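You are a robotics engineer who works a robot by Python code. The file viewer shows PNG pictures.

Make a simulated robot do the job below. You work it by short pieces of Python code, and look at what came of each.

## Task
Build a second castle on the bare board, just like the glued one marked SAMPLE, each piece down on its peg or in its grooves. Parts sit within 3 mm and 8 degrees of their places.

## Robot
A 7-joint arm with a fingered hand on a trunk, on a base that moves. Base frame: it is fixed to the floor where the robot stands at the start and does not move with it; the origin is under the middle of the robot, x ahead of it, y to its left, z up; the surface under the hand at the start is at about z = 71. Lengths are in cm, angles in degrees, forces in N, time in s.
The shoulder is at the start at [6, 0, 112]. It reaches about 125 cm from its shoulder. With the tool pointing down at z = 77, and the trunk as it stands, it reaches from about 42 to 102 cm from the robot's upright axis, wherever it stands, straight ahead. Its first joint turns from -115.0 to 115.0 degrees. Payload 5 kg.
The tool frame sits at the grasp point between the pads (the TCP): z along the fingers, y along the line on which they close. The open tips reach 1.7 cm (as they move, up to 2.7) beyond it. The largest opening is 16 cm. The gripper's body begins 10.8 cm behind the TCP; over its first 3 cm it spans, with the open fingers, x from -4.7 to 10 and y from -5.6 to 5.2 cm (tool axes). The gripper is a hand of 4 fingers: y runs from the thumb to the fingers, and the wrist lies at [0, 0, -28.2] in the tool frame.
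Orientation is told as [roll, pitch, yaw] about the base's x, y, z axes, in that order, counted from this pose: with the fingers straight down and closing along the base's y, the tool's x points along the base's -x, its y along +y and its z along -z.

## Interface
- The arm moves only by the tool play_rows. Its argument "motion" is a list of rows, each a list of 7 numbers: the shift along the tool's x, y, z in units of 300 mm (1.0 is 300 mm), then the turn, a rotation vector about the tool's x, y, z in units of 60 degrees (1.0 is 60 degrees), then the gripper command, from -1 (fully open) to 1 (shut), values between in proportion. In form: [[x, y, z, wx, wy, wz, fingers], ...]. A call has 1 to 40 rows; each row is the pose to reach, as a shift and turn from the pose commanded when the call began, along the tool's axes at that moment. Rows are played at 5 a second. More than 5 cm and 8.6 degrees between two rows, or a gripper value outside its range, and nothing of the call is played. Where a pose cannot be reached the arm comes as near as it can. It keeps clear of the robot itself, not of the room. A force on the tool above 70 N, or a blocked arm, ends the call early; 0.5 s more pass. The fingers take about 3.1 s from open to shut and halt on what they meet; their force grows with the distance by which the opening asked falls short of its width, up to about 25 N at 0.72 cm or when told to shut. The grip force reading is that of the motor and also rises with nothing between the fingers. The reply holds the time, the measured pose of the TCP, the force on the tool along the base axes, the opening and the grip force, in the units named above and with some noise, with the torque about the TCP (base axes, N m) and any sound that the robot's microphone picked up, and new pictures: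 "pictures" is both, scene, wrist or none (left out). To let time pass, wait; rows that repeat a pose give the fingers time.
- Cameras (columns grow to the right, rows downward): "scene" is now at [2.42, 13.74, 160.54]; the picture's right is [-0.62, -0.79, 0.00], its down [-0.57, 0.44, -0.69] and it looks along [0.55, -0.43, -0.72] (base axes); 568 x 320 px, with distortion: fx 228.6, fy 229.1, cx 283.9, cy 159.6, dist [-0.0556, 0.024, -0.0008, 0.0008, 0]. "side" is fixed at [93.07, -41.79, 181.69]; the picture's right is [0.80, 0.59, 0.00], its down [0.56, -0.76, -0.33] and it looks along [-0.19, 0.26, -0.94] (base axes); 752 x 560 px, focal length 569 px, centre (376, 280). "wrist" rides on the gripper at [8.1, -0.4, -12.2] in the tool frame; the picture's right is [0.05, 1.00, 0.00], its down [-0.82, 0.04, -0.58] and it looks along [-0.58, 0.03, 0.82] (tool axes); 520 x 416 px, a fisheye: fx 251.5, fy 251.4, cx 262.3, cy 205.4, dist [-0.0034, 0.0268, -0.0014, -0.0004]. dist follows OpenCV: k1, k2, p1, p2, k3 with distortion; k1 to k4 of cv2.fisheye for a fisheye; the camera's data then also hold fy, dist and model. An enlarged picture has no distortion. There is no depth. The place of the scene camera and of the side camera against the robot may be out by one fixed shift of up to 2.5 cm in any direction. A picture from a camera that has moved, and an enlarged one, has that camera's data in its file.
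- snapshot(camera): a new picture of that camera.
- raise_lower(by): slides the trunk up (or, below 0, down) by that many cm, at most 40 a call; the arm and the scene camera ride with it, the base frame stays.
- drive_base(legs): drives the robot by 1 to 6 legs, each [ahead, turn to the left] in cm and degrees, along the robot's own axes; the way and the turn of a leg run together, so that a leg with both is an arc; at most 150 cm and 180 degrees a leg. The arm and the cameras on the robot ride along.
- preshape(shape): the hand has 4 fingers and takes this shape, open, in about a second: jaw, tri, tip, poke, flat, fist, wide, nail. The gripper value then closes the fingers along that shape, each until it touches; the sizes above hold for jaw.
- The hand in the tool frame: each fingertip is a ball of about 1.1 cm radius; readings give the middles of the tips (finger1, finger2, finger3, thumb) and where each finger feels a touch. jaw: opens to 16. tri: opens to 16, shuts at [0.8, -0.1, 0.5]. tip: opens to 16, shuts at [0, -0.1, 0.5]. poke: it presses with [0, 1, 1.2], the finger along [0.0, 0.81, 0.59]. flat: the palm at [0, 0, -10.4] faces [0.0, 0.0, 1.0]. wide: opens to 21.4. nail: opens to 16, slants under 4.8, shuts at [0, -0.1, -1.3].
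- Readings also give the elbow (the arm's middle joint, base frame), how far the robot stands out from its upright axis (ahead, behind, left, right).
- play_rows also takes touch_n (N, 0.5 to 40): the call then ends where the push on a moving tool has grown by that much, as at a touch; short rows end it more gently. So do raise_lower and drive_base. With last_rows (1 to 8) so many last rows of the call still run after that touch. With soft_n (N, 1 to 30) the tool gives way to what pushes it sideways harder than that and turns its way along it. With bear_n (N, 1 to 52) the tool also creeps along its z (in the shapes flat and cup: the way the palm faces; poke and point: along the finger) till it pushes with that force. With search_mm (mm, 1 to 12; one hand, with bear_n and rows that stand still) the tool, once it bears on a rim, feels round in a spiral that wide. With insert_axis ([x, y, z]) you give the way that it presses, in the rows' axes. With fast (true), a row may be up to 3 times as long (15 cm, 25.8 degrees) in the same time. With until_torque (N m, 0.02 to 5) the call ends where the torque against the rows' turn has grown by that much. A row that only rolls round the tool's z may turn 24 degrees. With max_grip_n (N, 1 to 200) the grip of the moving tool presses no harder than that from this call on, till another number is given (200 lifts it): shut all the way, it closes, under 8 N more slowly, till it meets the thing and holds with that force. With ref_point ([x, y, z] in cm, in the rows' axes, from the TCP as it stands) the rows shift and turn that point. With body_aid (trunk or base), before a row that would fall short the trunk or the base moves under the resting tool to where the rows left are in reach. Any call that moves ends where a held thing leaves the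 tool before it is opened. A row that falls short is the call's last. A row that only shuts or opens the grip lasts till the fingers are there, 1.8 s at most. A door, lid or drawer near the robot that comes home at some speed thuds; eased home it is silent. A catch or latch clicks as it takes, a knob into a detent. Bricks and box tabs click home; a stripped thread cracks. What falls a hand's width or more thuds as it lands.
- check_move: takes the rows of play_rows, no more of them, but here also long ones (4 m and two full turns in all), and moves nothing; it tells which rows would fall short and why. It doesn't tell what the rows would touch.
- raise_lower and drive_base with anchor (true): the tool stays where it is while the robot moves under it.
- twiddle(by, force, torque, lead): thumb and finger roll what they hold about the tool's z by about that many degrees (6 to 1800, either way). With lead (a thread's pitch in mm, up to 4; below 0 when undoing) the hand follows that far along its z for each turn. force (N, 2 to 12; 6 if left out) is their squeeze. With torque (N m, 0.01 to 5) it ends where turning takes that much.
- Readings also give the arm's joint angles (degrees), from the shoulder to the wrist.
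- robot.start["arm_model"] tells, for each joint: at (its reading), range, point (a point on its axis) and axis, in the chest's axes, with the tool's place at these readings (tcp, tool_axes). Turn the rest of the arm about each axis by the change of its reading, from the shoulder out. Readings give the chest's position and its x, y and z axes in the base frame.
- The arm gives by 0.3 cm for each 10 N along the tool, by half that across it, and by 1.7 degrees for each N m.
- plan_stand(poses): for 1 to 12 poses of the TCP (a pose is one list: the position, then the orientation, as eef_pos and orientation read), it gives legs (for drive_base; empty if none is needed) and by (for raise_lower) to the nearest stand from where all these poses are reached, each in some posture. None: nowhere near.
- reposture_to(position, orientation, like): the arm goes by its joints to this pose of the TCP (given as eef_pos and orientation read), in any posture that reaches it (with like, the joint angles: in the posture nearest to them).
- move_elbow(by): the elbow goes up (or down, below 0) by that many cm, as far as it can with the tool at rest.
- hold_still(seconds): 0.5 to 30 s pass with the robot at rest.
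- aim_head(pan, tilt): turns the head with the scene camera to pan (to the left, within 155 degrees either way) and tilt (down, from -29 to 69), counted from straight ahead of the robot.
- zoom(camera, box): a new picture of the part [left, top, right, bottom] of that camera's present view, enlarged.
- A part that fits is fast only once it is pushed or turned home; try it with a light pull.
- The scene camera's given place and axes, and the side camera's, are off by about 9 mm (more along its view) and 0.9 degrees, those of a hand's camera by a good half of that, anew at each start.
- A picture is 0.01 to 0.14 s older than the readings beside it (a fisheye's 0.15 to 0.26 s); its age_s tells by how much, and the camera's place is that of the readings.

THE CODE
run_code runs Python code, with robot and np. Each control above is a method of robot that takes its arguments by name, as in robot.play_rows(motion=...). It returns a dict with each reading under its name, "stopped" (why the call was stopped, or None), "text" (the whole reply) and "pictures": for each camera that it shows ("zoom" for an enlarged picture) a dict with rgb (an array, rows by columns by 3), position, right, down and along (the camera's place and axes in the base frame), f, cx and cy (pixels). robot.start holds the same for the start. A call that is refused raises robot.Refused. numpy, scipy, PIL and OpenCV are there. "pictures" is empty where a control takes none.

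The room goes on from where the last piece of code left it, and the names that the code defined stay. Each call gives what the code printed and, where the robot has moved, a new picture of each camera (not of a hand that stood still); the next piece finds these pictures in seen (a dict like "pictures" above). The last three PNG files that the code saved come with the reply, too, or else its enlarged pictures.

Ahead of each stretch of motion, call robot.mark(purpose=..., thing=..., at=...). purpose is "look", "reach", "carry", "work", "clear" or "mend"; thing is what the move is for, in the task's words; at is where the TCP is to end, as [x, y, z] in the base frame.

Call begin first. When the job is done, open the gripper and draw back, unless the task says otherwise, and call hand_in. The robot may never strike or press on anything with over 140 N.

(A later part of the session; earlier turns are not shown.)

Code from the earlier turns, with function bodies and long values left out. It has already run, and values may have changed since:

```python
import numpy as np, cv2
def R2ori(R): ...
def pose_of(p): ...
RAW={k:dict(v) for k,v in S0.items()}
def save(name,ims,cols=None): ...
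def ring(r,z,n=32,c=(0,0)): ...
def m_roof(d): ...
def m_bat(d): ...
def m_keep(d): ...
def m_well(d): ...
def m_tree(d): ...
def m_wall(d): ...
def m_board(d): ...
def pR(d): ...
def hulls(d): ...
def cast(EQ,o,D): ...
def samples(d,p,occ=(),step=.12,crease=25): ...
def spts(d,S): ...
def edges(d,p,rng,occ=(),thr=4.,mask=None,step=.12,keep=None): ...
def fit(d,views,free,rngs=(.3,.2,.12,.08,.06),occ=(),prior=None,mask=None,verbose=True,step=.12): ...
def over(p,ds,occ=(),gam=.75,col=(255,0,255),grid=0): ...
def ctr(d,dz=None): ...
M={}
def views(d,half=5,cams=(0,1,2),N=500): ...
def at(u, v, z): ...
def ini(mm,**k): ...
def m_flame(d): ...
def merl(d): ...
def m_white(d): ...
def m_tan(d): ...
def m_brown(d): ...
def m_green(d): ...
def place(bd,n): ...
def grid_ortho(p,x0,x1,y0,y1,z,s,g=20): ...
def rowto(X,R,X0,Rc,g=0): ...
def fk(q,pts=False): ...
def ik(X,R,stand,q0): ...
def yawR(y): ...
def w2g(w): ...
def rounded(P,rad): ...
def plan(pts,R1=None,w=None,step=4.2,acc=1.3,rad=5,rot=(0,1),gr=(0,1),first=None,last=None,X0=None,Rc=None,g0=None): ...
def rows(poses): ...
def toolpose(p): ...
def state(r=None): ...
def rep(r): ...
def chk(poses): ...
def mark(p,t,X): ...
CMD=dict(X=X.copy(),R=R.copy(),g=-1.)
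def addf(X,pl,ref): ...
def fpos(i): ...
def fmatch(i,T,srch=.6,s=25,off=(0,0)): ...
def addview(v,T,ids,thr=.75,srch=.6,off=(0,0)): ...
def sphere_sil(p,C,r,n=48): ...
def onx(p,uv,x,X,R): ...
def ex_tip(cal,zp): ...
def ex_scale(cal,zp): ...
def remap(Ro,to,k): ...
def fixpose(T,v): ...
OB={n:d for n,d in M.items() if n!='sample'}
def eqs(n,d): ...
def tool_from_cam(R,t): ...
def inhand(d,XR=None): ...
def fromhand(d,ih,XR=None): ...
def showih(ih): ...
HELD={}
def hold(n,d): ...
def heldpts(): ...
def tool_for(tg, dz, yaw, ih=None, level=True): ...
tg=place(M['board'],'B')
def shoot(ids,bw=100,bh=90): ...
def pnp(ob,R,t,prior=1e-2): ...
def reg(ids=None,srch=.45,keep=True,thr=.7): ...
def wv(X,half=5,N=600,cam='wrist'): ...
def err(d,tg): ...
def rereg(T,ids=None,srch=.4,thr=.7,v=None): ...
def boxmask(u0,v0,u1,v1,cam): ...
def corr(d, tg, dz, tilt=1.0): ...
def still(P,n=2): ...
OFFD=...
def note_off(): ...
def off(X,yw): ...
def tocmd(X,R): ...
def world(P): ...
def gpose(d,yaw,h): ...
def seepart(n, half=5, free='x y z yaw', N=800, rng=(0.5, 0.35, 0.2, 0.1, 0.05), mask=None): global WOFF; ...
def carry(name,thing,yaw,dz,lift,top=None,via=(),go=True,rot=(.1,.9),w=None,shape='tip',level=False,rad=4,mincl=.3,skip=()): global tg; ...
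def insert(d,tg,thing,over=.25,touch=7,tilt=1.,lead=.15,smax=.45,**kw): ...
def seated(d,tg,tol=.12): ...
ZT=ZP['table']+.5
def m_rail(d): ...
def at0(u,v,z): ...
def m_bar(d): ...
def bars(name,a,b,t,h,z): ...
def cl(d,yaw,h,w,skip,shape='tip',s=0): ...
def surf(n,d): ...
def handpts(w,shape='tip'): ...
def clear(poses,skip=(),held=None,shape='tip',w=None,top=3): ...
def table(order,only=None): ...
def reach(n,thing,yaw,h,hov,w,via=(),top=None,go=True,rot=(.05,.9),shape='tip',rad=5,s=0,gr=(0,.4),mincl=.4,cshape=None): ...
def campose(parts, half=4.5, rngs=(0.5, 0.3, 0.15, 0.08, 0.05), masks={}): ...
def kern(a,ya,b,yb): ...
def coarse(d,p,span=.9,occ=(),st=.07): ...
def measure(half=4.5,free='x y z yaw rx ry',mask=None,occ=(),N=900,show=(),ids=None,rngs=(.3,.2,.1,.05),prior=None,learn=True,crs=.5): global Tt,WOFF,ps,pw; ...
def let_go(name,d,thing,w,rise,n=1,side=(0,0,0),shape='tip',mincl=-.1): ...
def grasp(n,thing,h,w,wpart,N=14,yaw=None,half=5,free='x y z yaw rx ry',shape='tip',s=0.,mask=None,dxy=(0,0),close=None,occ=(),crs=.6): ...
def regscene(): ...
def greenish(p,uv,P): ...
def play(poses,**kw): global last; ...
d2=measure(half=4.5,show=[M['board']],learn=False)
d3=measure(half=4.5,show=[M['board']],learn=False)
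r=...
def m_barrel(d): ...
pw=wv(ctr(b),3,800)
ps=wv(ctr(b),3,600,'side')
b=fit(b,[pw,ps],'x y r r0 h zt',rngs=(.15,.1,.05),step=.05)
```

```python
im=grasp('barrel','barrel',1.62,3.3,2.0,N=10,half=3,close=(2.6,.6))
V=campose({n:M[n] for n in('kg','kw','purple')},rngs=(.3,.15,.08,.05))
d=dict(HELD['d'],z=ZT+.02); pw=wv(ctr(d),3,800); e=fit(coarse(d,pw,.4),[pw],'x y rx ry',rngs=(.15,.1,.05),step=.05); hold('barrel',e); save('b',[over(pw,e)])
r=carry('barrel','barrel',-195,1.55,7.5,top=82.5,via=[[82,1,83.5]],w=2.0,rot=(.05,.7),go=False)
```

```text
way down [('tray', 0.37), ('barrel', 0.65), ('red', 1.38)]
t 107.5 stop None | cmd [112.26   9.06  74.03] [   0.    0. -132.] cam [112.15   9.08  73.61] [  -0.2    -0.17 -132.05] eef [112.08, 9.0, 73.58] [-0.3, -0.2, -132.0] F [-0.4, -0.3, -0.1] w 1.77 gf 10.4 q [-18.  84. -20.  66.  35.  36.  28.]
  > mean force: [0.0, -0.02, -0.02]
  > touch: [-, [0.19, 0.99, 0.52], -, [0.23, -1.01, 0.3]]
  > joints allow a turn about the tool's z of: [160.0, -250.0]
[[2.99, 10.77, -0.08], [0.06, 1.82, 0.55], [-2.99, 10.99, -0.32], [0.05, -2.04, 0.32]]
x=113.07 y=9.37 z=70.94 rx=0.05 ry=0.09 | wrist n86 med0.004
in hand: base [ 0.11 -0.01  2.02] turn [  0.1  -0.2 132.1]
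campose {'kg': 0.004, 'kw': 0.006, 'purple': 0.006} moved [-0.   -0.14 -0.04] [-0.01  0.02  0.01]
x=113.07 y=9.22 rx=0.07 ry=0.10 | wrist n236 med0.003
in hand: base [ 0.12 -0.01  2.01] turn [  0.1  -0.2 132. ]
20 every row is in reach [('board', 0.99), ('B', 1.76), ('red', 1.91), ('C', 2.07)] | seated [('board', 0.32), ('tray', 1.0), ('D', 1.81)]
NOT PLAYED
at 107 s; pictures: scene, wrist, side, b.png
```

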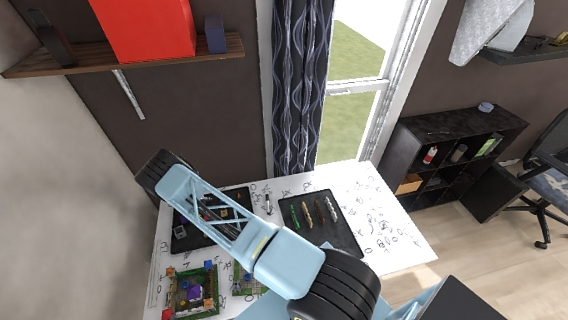

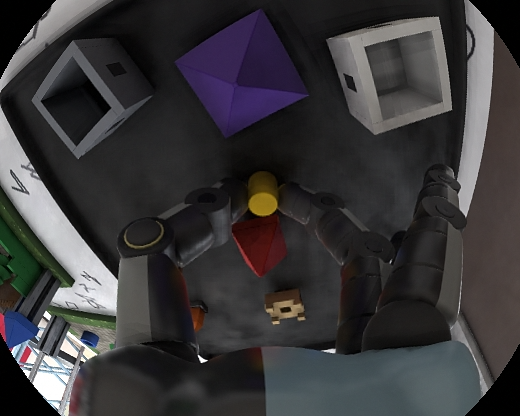

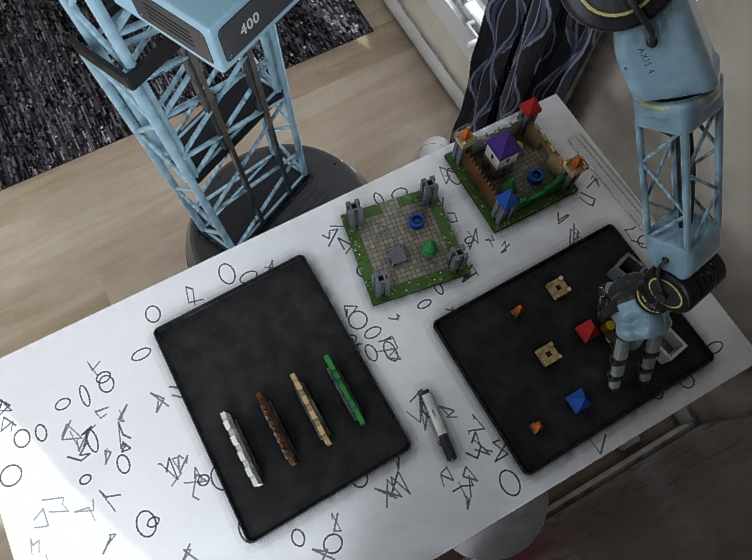

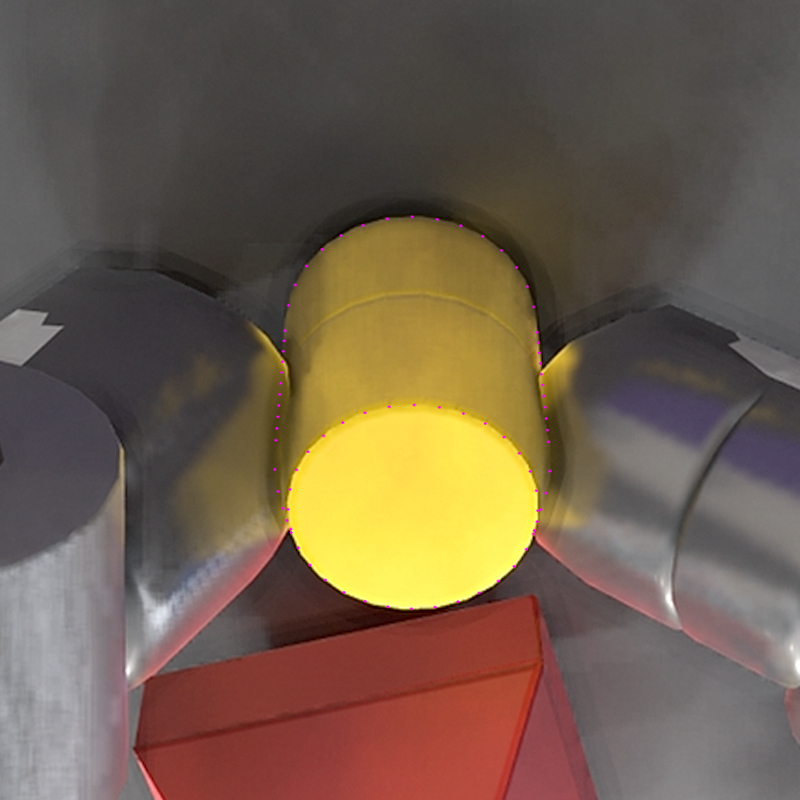

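```python
r=carry('barrel','barrel',-195,1.6,7.5,top=82.5,via=[[82,1,83.5]],w=2.0,rot=(.05,.7))
if r:
    IH0=HELD['ih']; d2=measure(half=3,show=[M['board']],free='x y z rx ry',crs=.3)
    dz=fit(fromhand(HELD['d'],IH0),[pw],'x y rx ry',rngs=(.15,.1,.05),step=.05); err(dz,tg)
```

```text
20 every row is in reach [('board', 1.02), ('B', 1.77), ('red', 1.91), ('C', 2.06)] | seated [('board', 0.32), ('tray', 1.0), ('D', 1.81)]
t 111.7 stop None | cmd [64.76 -0.99 76.14] [  0.   0. 165.] cam [64.86 -0.97 76.02] [ -0.28  -0.38 165.11] eef [64.54, -0.95, 75.8] [-0.2, -0.4, 165.2] F [-0.2, 0.9, 0.0] w 1.8 gf 9.3 q [ 26.  77.  18. 136.  31. -37.  57.]
  > mean force: [-0.06, -0.11, -0.42]
  > touch: [-, [0.17, 1.0, 0.52], -, [0.13, -1.0, 0.31]]
  > joints allow a turn about the tool's z of: [160.0, -300.0]
reg 15 tiles 16 of 16 marks, med 0.004 shift [ 0.58 -0.02 -0.81 -0.1   0.11 -0.05]
rereg 16 of 16 marks, med 0.005 shift [-0.   -0.   -0.   -0.   -0.01 -0.01]
offset [ 0.65 -0.01 -0.92] turn [0.27 0.4  0.05]
x=65.53 y=-1.06 z=73.21 rx=1.35 ry=0.11 | wrist n191 med0.003
in hand: base [ 0.13 -0.01  2.01] turn [  0.8   0.8 132.1]
base off by [ 0.03 -0.03  1.63] yaw 0.00 tilt 1.35 0.11
x=65.53 y=-1.06 rx=1.37 ry=0.10 | wrist n230 med0.003
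base off by [ 0.03 -0.03  1.63] yaw 0.00 tilt 1.37 0.10
at 112 s; pictures: scene, wrist, side, a.png
```

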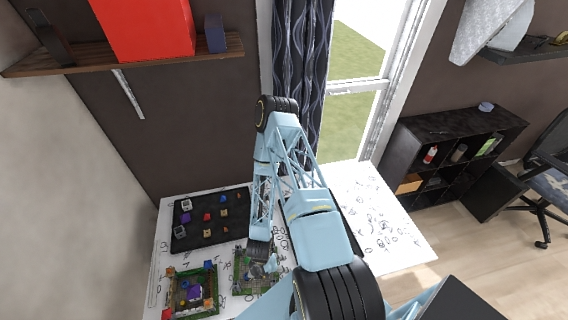

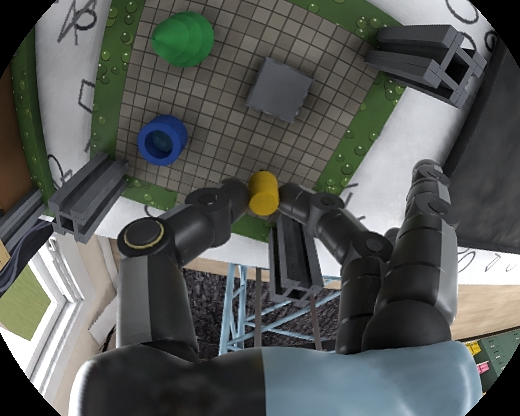

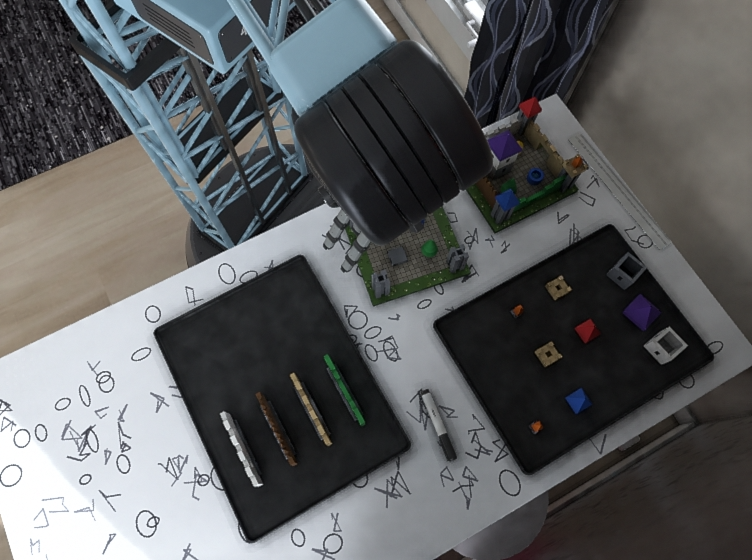

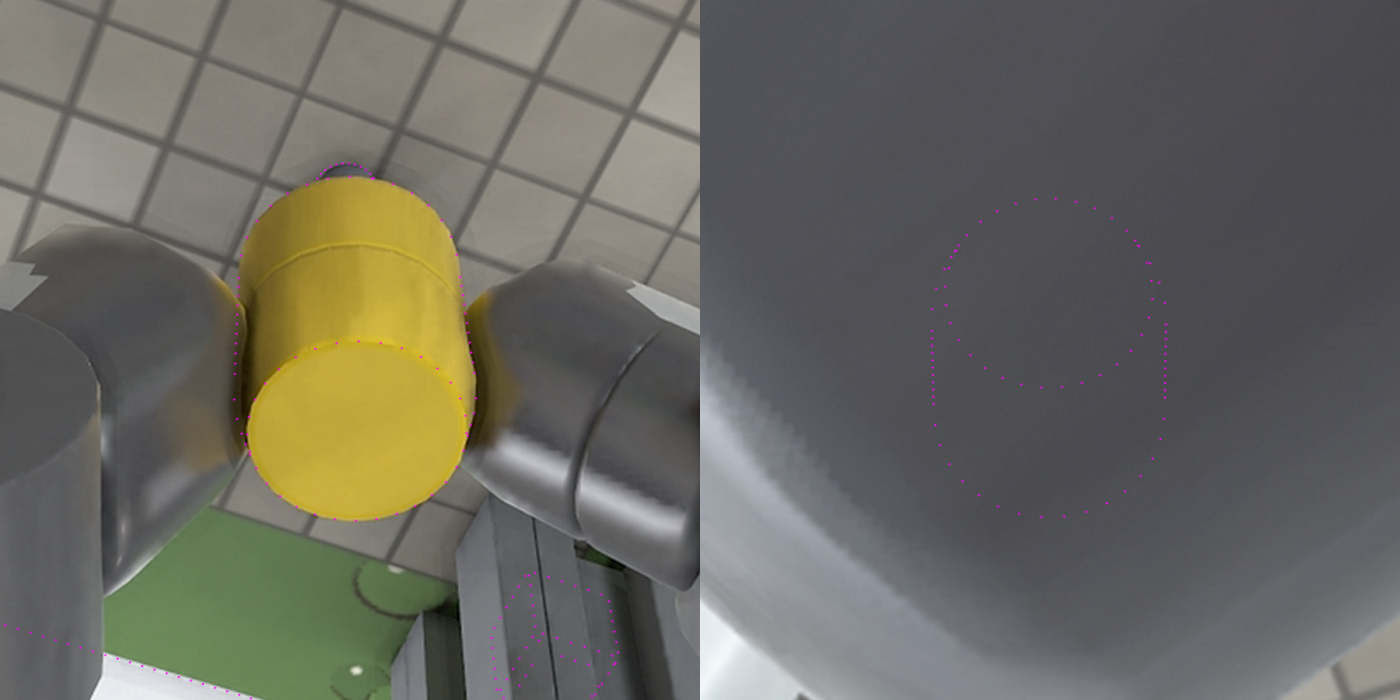

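```python
r=insert(d2,tg,'barrel',lead=.15,over=.22,touch=6,smax=.35)
d3=measure(half=3,show=[M['board']],learn=False,crs=.3)
if seated(d3,tg,tol=.15):
    r=let_go('barrel',d3,'barrel',3.4,7.8)
    if r:
        r=reach('kg','keep base',M['kg']['yaw']-180,3.2,3.2,6.0,top=84,via=[CMD['X']+[4,1.5,2.0],[95,14,86]],gr=(.1,.6))
        if r: im,e=seepart('kg',half=5); save('b',[im]); print(r['elbow'])
```

```text
base off by [ 0.03 -0.03  1.63] yaw 0.00 tilt 1.35 0.11
t 113.2 stop stopped in row 5: the force on the tool changed by as much as was asked; the commanded pose now lies on the row's line, as far along as the tool got | cmd [64.73 -0.91 75.33] [  1.3   0.5 165. ] cam [64.78 -0.86 75.18] [  1.43   0.34 164.98] eef [64.72, -1.08, 75.02] [1.7, 0.3, 165.1] F [0.5, 0.3, 0.7] w 1.85 gf 9.9 q [ 25.  78.  18. 136.  32. -38.  58.]
  > touch: [-, [0.24, 0.88, 0.56], -, [0.17, -1.01, 0.31]]
  > joints allow a turn about the tool's z of: [160.0, -290.0]
  > stopped in row 5: the force on the tool changed by as much as was asked; the commanded pose now lies on the row's line, as far along as the tool got
reg 16 tiles 17 of 17 marks, med 0.003 shift [ 0.82 -0.11 -0.7  -0.09  0.07 -0.01]
rereg 19 of 19 marks, med 0.004 shift [-0.01  0.    0.01 -0.02 -0.03 -0.02]
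x=65.77 y=-1.03 z=72.59 rx=1.33 ry=1.23 | wrist n190 med0.004
in hand: base [ 0.13 -0.08  1.89] turn [  0.3   3.1 132.1]
base off by [ 0.24 -0.01  1.01] yaw 0.00 tilt 1.33 1.23
NOT SEATED
at 113 s; pictures: scene, wrist, side, a.png
```

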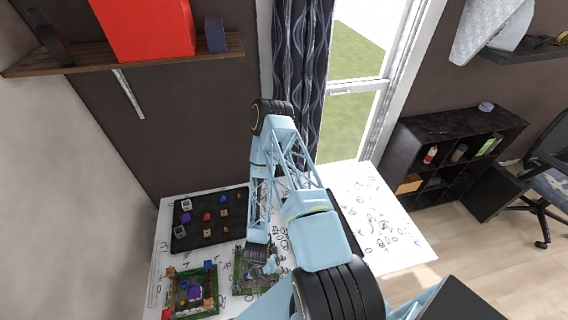

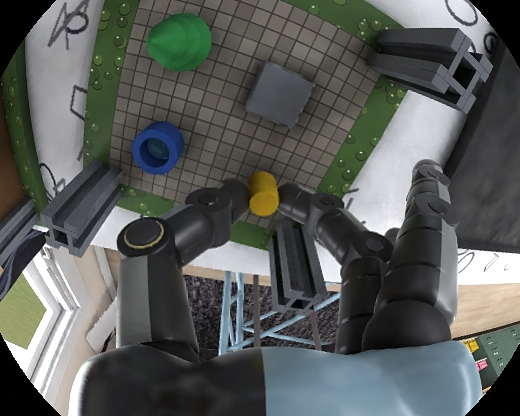

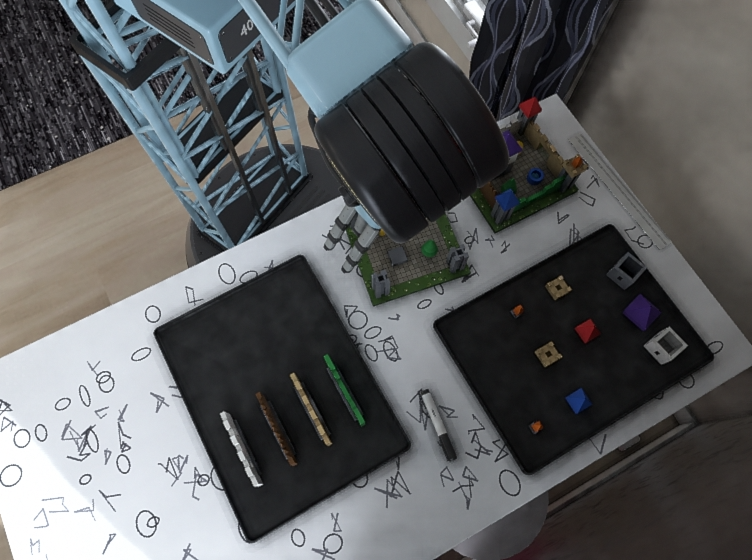

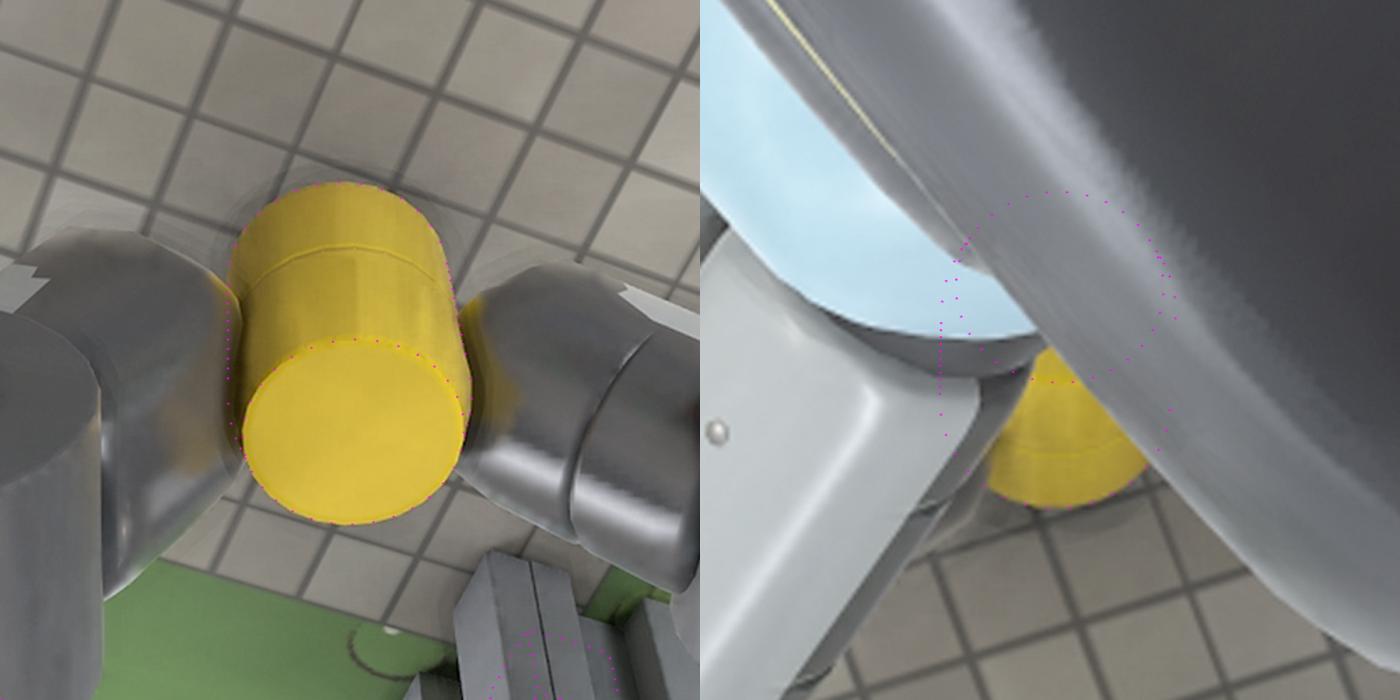

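```python
Xa,Ra=tool_from_cam(*pose_of(RAW['wrist'])); print('offset now',Xa-CMD['X'])
X1,R1=corr(d3,tg,1.3,tilt=0.); print(X1-CMD['X'],R2ori(R1))
mark('mend','barrel',Xa-[0.24,0,1.0])
r=play(still([(CMD['X']+[0,0,.25],CMD['R'],CMD['g']),(X1,R1,CMD['g'])],3))
d2=measure(half=3,show=[M['board']],crs=.3)
```

```text
offset now [ 0.85 -0.07 -0.85]
[-0.24  0.01  0.29] [  1.28   0.45 165.01]
t 114.3 stop None | cmd [64.49 -0.91 75.62] [  1.3   0.5 165. ] cam [64.54 -0.9  75.49] [  1.5    0.27 164.94] eef [64.34, -1.04, 75.46] [1.7, 0.3, 165.1] F [-0.8, -0.3, -0.4] w 1.85 gf 10.8 q [ 25.  78.  18. 136.  32. -39.  58.]
  > mean force: [0.46, -0.21, -0.25]
  > touch: [-, [0.13, 0.93, 0.54], -, [0.2, -1.03, 0.31]]
  > joints allow a turn about the tool's z of: [160.0, -290.0]
reg 15 tiles 15 of 15 marks, med 0.004 shift [ 0.69 -0.04 -0.69 -0.03  0.02  0.01]
rereg 16 of 16 marks, med 0.004 shift [-0.02  0.01  0.   -0.04 -0.05 -0.  ]
offset [ 0.72 -0.03 -0.83] turn [-0.24  0.2  -0.06]
x=65.40 y=-0.98 z=72.90 rx=1.35 ry=1.07 | wrist n187 med0.003
in hand: base [ 0.14 -0.09  1.89] turn [  0.5   3.1 132.1]
base off by [-0.13  0.04  1.32] yaw 0.00 tilt 1.35 1.07
at 114 s; pictures: scene, wrist, side, a.png
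```

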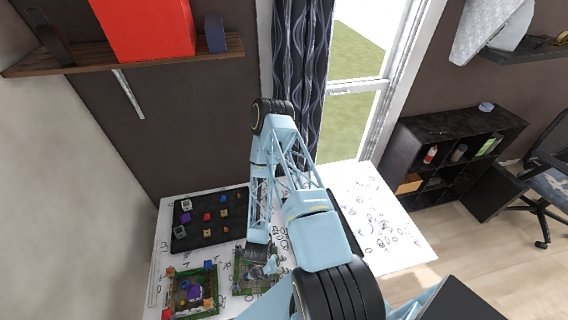

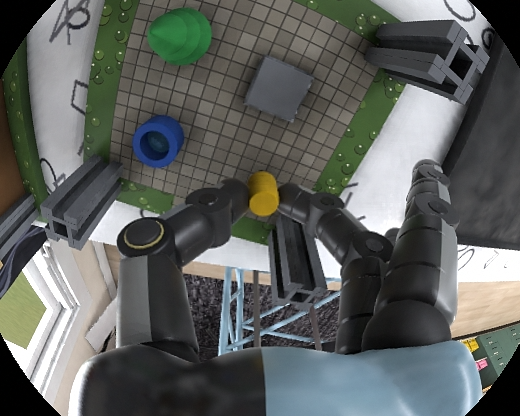

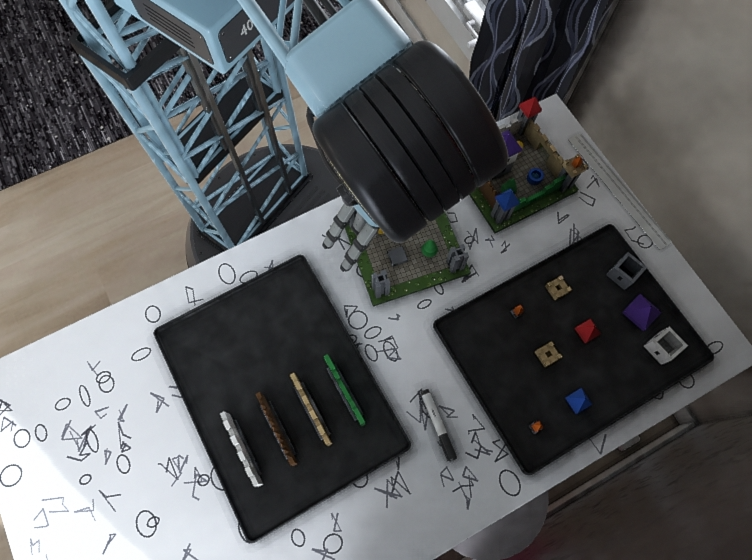

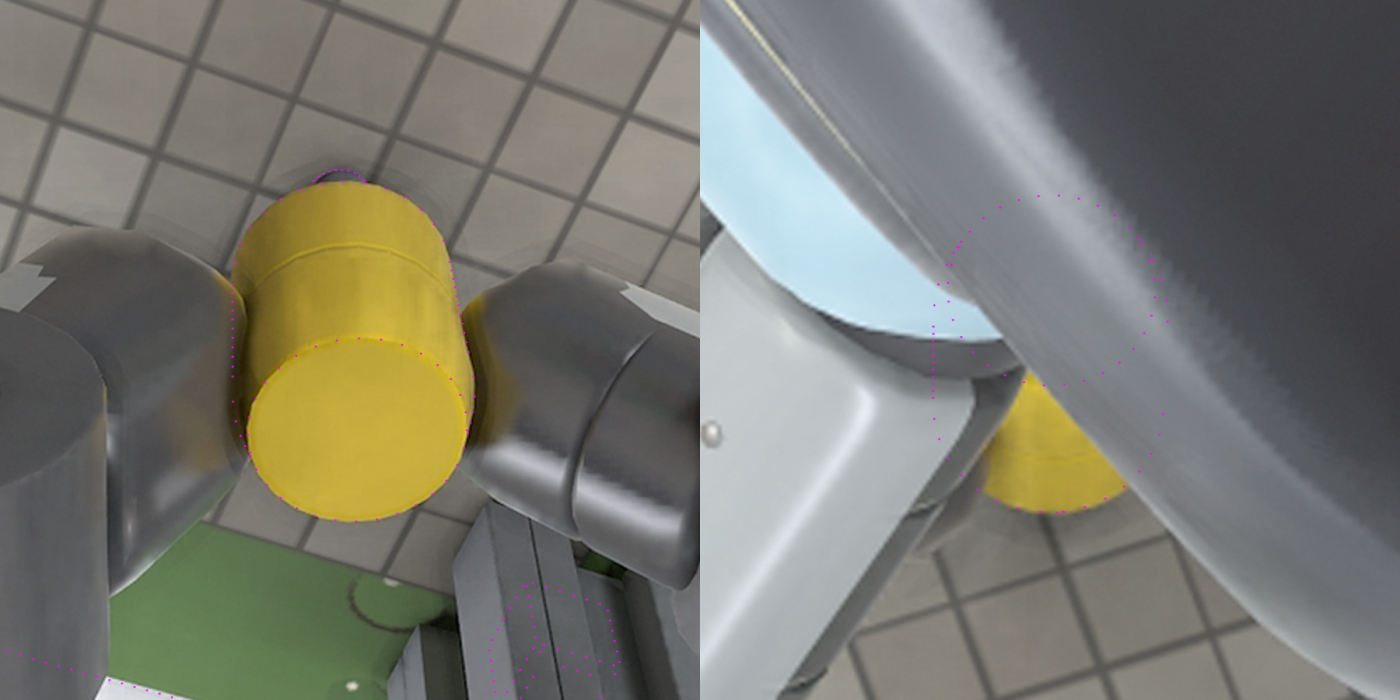

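```python
OFFD.pop()
r=insert(dict(d2,x=d2['x']+.09,y=d2['y']-.03),tg,'barrel',lead=.1,over=.22,touch=6,smax=.3,tilt=0)
print('offset',tool_from_cam(*pose_of(RAW['wrist']))[0]-CMD['X'])
d3=measure(half=3,show=[M['board']],learn=False,crs=.3); seated(d3,tg,tol=.15)
print('offset',tool_from_cam(*pose_of(RAW['wrist']))[0]-CMD['X'])
```

```text
base off by [-0.04  0.01  1.32] yaw 0.00 tilt 1.35 1.07
t 116.3 stop None | cmd [64.53 -0.92 74.09] [  1.3   0.5 165. ] cam [64.45 -0.94 74.1 ] [  1.45   0.25 165.03] eef [64.37, -0.81, 73.99] [1.6, 0.2, 165.0] F [-0.1, -0.4, 4.0] w 1.85 gf 10.3 q [ 25.  80.  18. 135.  32. -39.  58.]
  > touch: [-, [0.24, 0.89, 0.52], -, [-0.01, -1.27, 0.67]]
  > joints allow a turn about the tool's z of: [150.0, -280.0]
offset [-0.08 -0.01  0.01]
reg 17 tiles 12 of 12 marks, med 0.005 shift [ 0.82  0.01 -0.7  -0.08  0.02 -0.05]
rereg 18 of 18 marks, med 0.005 shift [-0.01  0.    0.   -0.01 -0.01 -0.02]
x=65.46 y=-0.98 z=71.55 rx=0.42 ry=-0.05 | wrist n181 med0.003
in hand: base [ 0.18 -0.07  1.85] turn [  1.1   1.7 132.1]
base off by [-0.04  0.02 -0.04] yaw 0.00 tilt 0.42 -0.05
seated
offset [ 0.74 -0.01 -0.68]
at 116 s; pictures: scene, wrist, side, a.png
```

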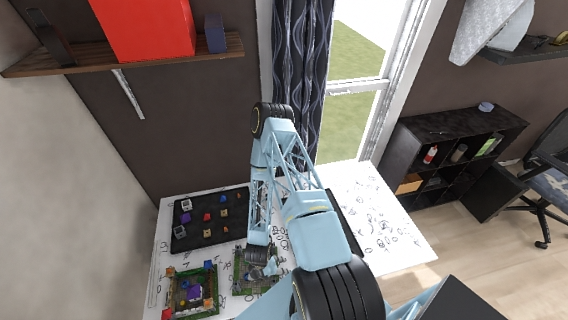

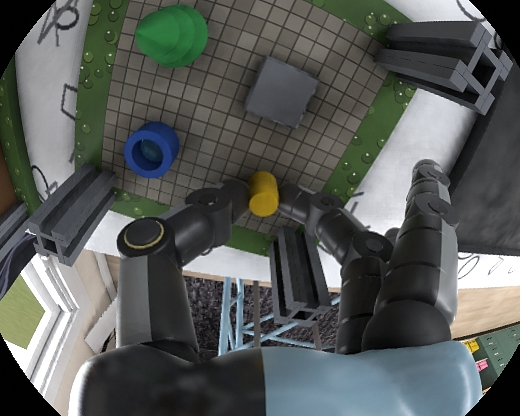

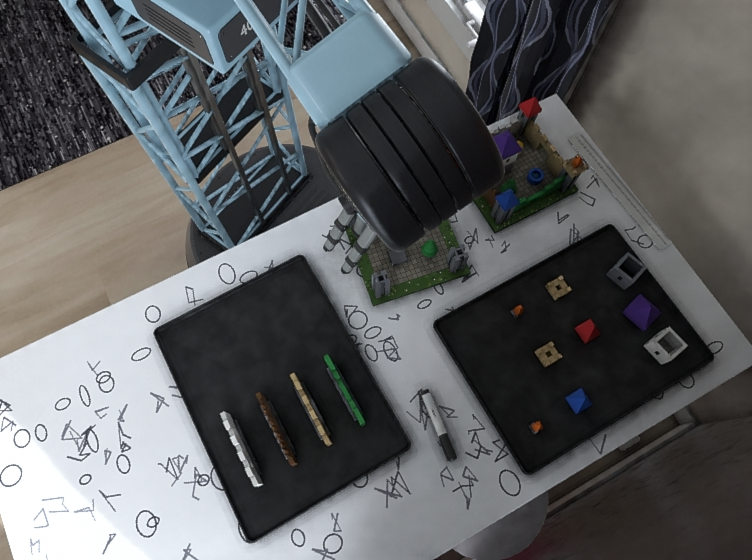

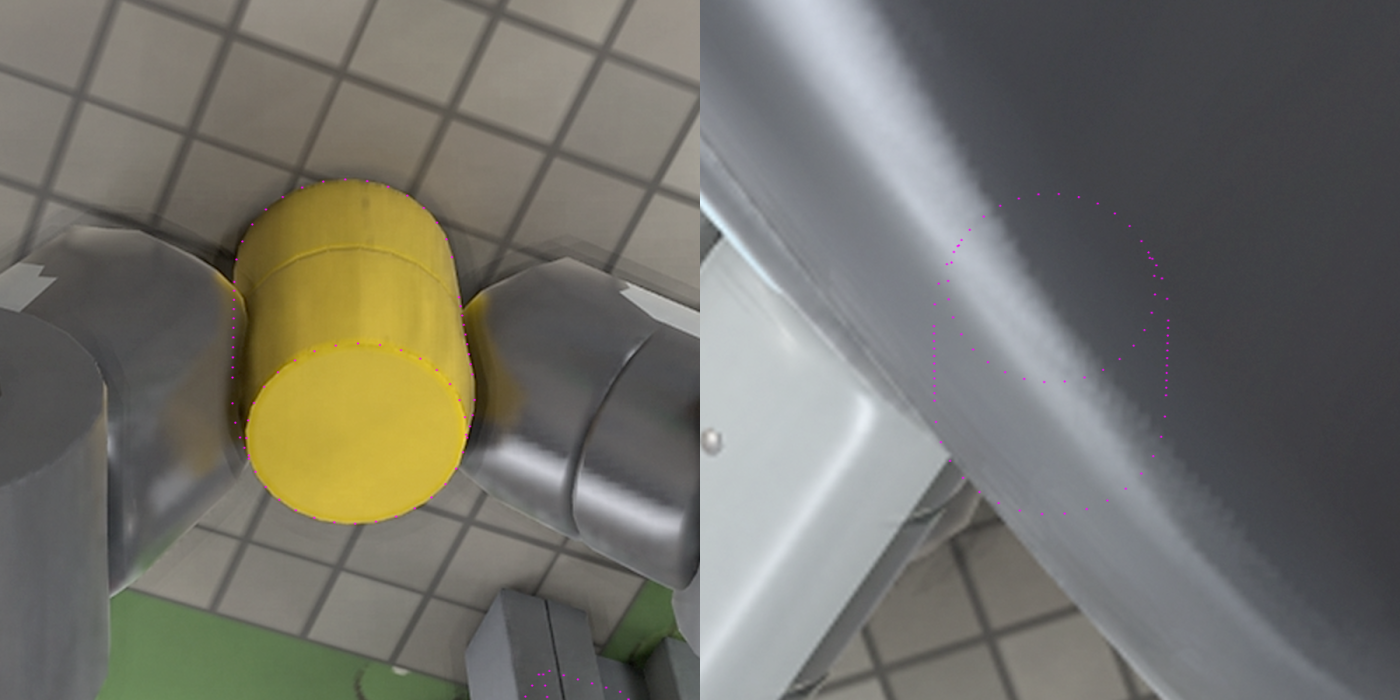

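```python
r=let_go('barrel',d3,'barrel',3.4,7.8)
if r:
    r=reach('kg','keep base',M['kg']['yaw']+180,3.2,3.2,6.0,top=82.5,via=[CMD['X']+[4,.5,1.8],[92,7,84.5]],gr=(.1,.6),rad=8)
    if r: im,e=seepart('kg',half=5); save('b',[im]); print(r['elbow'])
```

```text
clear [('barrel', 0.65), ('board', 0.94), ('tray', 1.63)] every row is in reach
t 119.2 stop None | cmd [64.53 -0.92 81.89] [  1.3   0.5 165. ] cam [64.6  -0.92 81.76] [  1.58   0.32 164.95] eef [64.45, -0.86, 81.75] [1.6, 0.4, 165.0] F [-0.2, -0.2, 0.2] w 3.39 gf 0.1 q [ 25.  70.  20. 142.  35. -36.  58.]
  > joints allow a turn about the tool's z of: [170.0, -340.0]
18 every row is in reach [('kg', 1.63), ('B', 2.99), ('red', 3.01)] at grasp [('rimF3_2', 1.0), ('red', 1.12), ('rimF3_3', 1.17)]
t 123.8 stop None | cmd [109.52  20.92  78.72] [  0.   0. 172.] cam [109.58  20.99  78.28] [  0.04  -0.18 172.05] eef [109.29, 20.9, 78.17] [0.1, 0.0, 172.1] F [0.4, -0.4, 0.2] w 5.89 gf 0.1 q [-34.  82. -32.  72.  53.  41.  82.]
  > mean force: [-0.04, 0.28, -0.19]
  > joints allow a turn about the tool's z of: [90.0, -320.0]
x=110.02 y=21.21 z=71.05 yaw=-7.88 | wrist n512 med0.003
shift [ 0.18 -0.02 -0.16] yaw -0.09
offset [ 0.85  0.16 -1.13] turn [-0.02  0.18  0.02]
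[77.37, 26.17, 139.45]
at 124 s; pictures: scene, wrist, side, b.png
```

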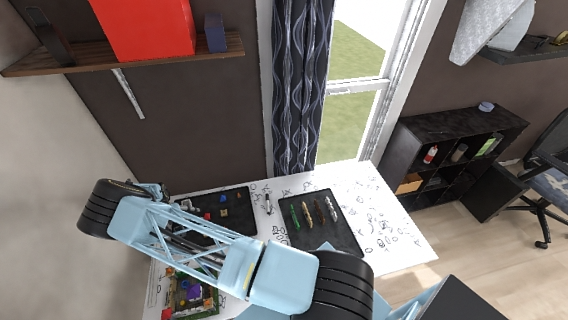

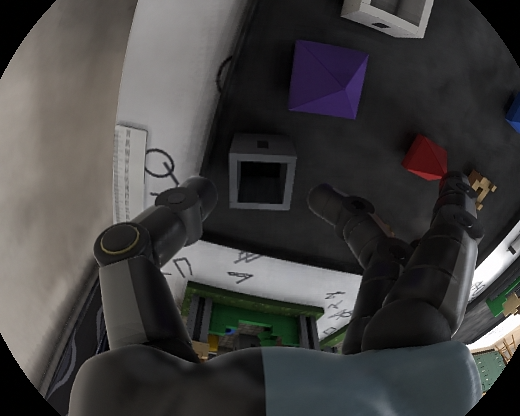

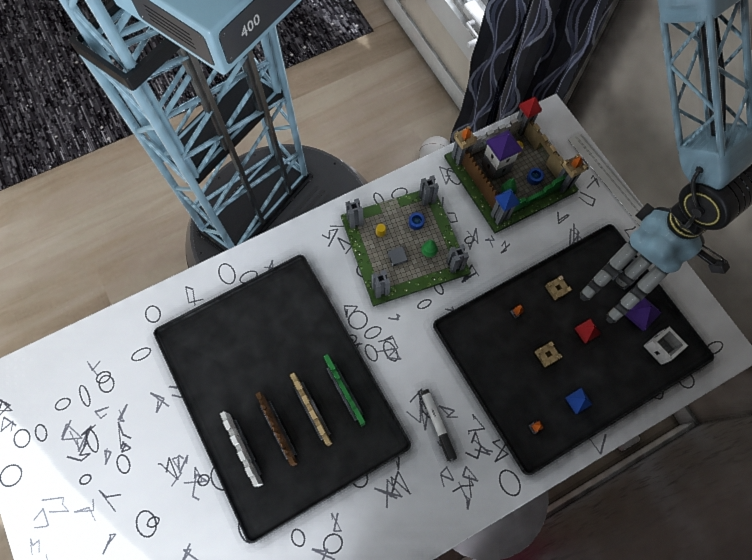

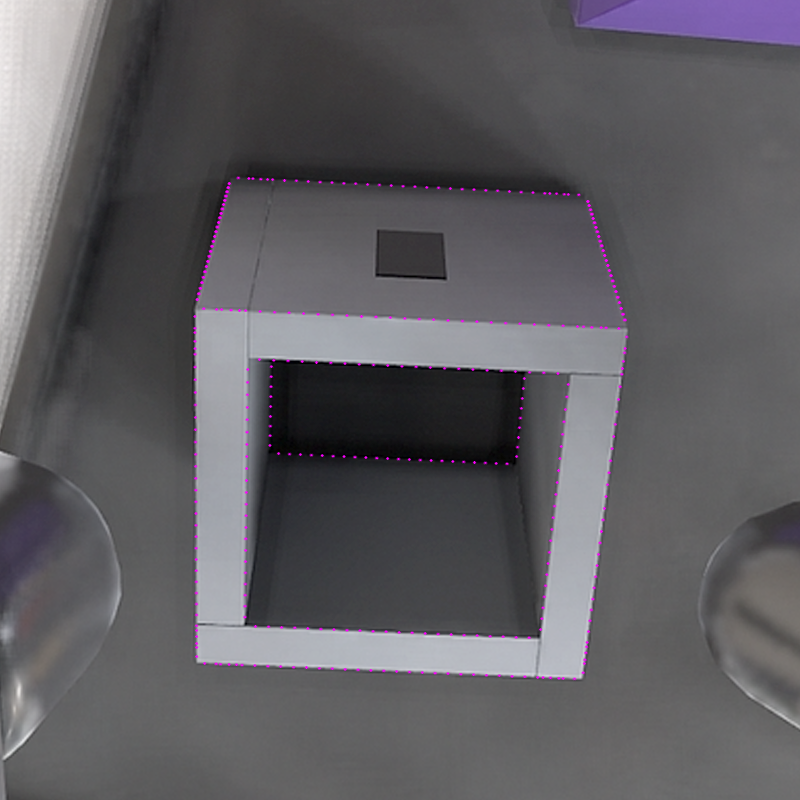

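```python
im=grasp('kg','keep base',3.2,5.8,4.6,N=14,half=5); save('b',[im])
r=carry('kg','keep base',-124,1.3,8.5,top=83.5,via=[[92,7,85.5]],w=4.6,rot=(.1,.75),level=True,rad=5)
if r: d2=measure(half=5,show=[M['board']],crs=.3)
```

```text
way down [('kg', 0.59), ('rimF3_2', 1.0), ('red', 1.12)]
t 126.7 stop None | cmd [109.34  20.94  75.68] [  0.   0. 172.] cam [109.33  20.9   75.2 ] [ -0.04  -0.13 172.1 ] eef [109.23, 20.94, 75.12] [0.1, -0.1, 172.1] F [-0.3, 0.1, 0.7] w 4.17 gf 14.4 q [-34.  85. -31.  69.  53.  40.  83.]
  > mean force: [-0.2, 0.05, 0.01]
  > touch: [-, [0.08, 2.16, 0.62], -, [0.0, -2.45, 0.36]]
  > joints allow a turn about the tool's z of: [90.0, -320.0]
[[2.96, 10.97, -0.29], [0.01, 2.93, 0.62], [-3.01, 11.12, -0.4], [0.04, -3.42, 0.37]]
x=110.19 y=21.16 z=70.97 yaw=-7.77 rx=-0.02 ry=0.03 | wrist n504 med0.003
in hand: base [-0.   -0.06  3.57] turn [  -0.1   -0.1 -179.9]
19 every row is in reach [('board', 0.9), ('C', 1.01), ('B', 1.08), ('tree', 1.5)] | seated [('C', 0.51), ('barrel', 0.7), ('board', 1.87)]
t 131.2 stop None | cmd [70.79 -3.36 77.4 ] [  -0.1   -0.1 -124.2] cam [70.87 -3.36 77.24] [  -0.32   -0.41 -124.11] eef [70.65, -3.35, 77.15] [-0.3, -0.4, -124.1] F [0.1, 0.1, -1.1] w 4.11 gf 13.6 q [ 16.  70.   9. 131.  23. -22.  -0.]
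  > mean force: [-0.1, 0.22, -0.53]
  > touch: [-, [0.04, 2.28, 0.63], -, [-0.03, -2.43, 0.39]]
  > joints allow a turn about the tool's z of: [240.0, -300.0]
reg 18 tiles 19 of 19 marks, med 0.005 shift [ 0.56 -0.04 -0.66  0.05 -0.14 -0.  ]
rereg 20 of 20 marks, med 0.004 shift [-0.   -0.   -0.   -0.   -0.    0.01]
offset [ 0.67 -0.02 -0.84] turn [-0.06  0.24  0.05]
x=71.40 y=-3.36 z=72.96 yaw=55.97 rx=0.11 ry=0.72 | wrist n1012 med0.006
in hand: base [-0.02 -0.09  3.6 ] turn [   0.4    0.  -179.9]
base off by [-0.08 -0.03  1.38] yaw -0.00 tilt 0.11 0.72
at 131 s; pictures: scene, wrist, side, b.png, a.png
```

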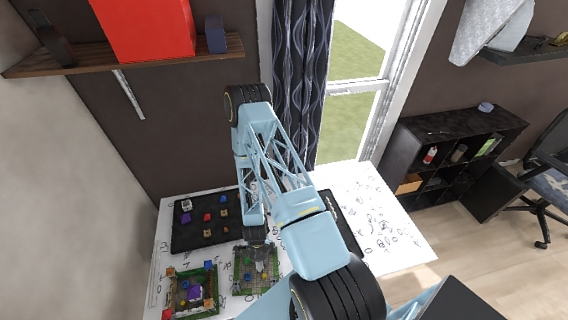

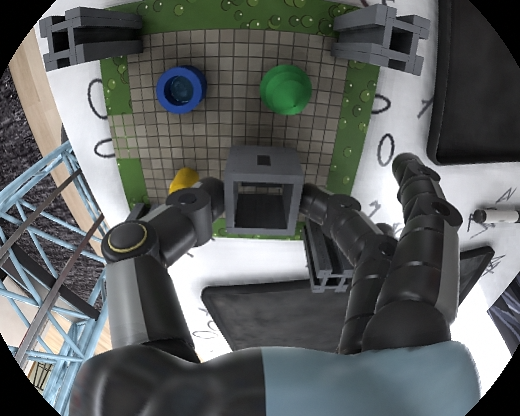

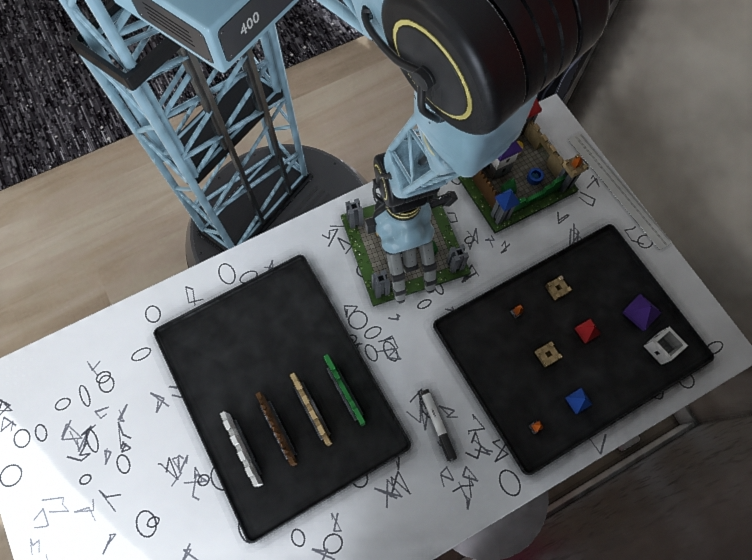

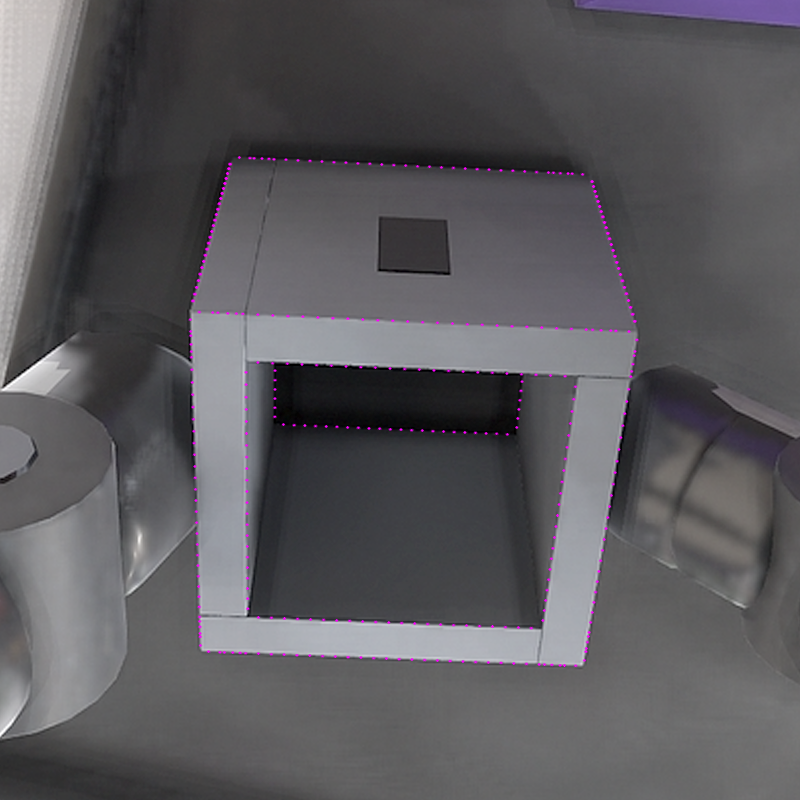

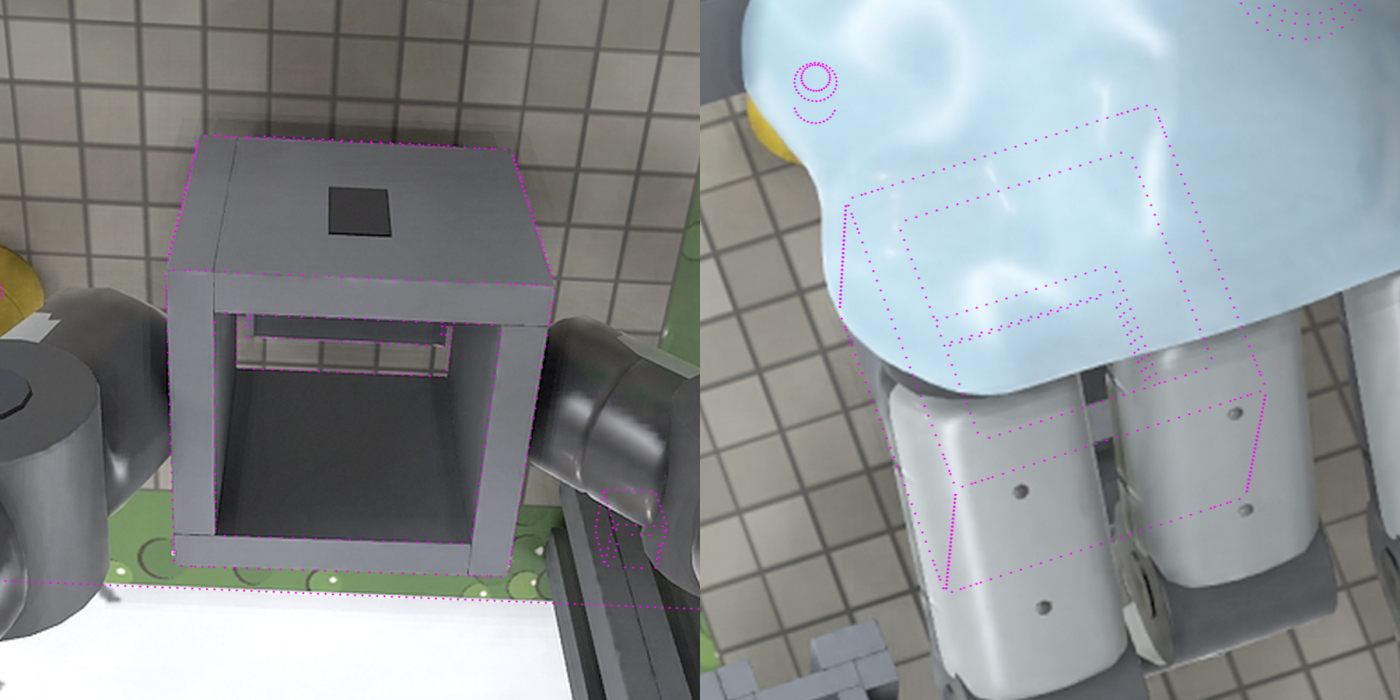

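```python
r=insert(d2,tg,'keep base',lead=.15,over=.22,touch=6,smax=.35,tilt=0)
d3=measure(half=5,show=[M['board']],learn=False,crs=.3); seated(d3,tg)
```

```text
base off by [-0.08 -0.03  1.38] yaw -0.00 tilt 0.11 0.72
t 133.3 stop stopped in row 8: the force on the tool changed by as much as was asked; the commanded pose now lies on the row's line, as far along as the tool got | cmd [70.87 -3.33 76.03] [  -0.1   -0.1 -124.2] cam [70.77 -3.32 75.88] [  -0.27   -0.28 -124.07] eef [70.71, -3.33, 75.87] [-0.3, -0.4, -124.1] F [-0.1, -0.4, 0.8] w 4.11 gf 14.1 q [ 16.  72.   9. 130.  24. -23.  -1.]
  > touch: [-, [-0.01, 2.22, 0.58], -, [-0.03, -2.45, 0.39]]
  > joints allow a turn about the tool's z of: [230.0, -300.0]
  > stopped in row 8: the force on the tool changed by as much as was asked; the commanded pose now lies on the row's line, as far along as the tool got
reg 17 tiles 16 of 16 marks, med 0.004 shift [ 0.77 -0.   -0.71 -0.05 -0.09 -0.03]
rereg 19 of 19 marks, med 0.005 shift [ 0.01  0.   -0.   -0.02  0.03 -0.  ]
x=71.50 y=-3.32 z=71.60 yaw=56.03 rx=0.16 ry=0.32 | wrist n964 med0.005
in hand: base [-0.01 -0.07  3.58] turn [   0.2   -0.2 -179.9]
base off by [0.04 0.01 0.01] yaw 0.06 tilt 0.16 0.32
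seated
at 133 s; pictures: scene, wrist, side, a.png
```

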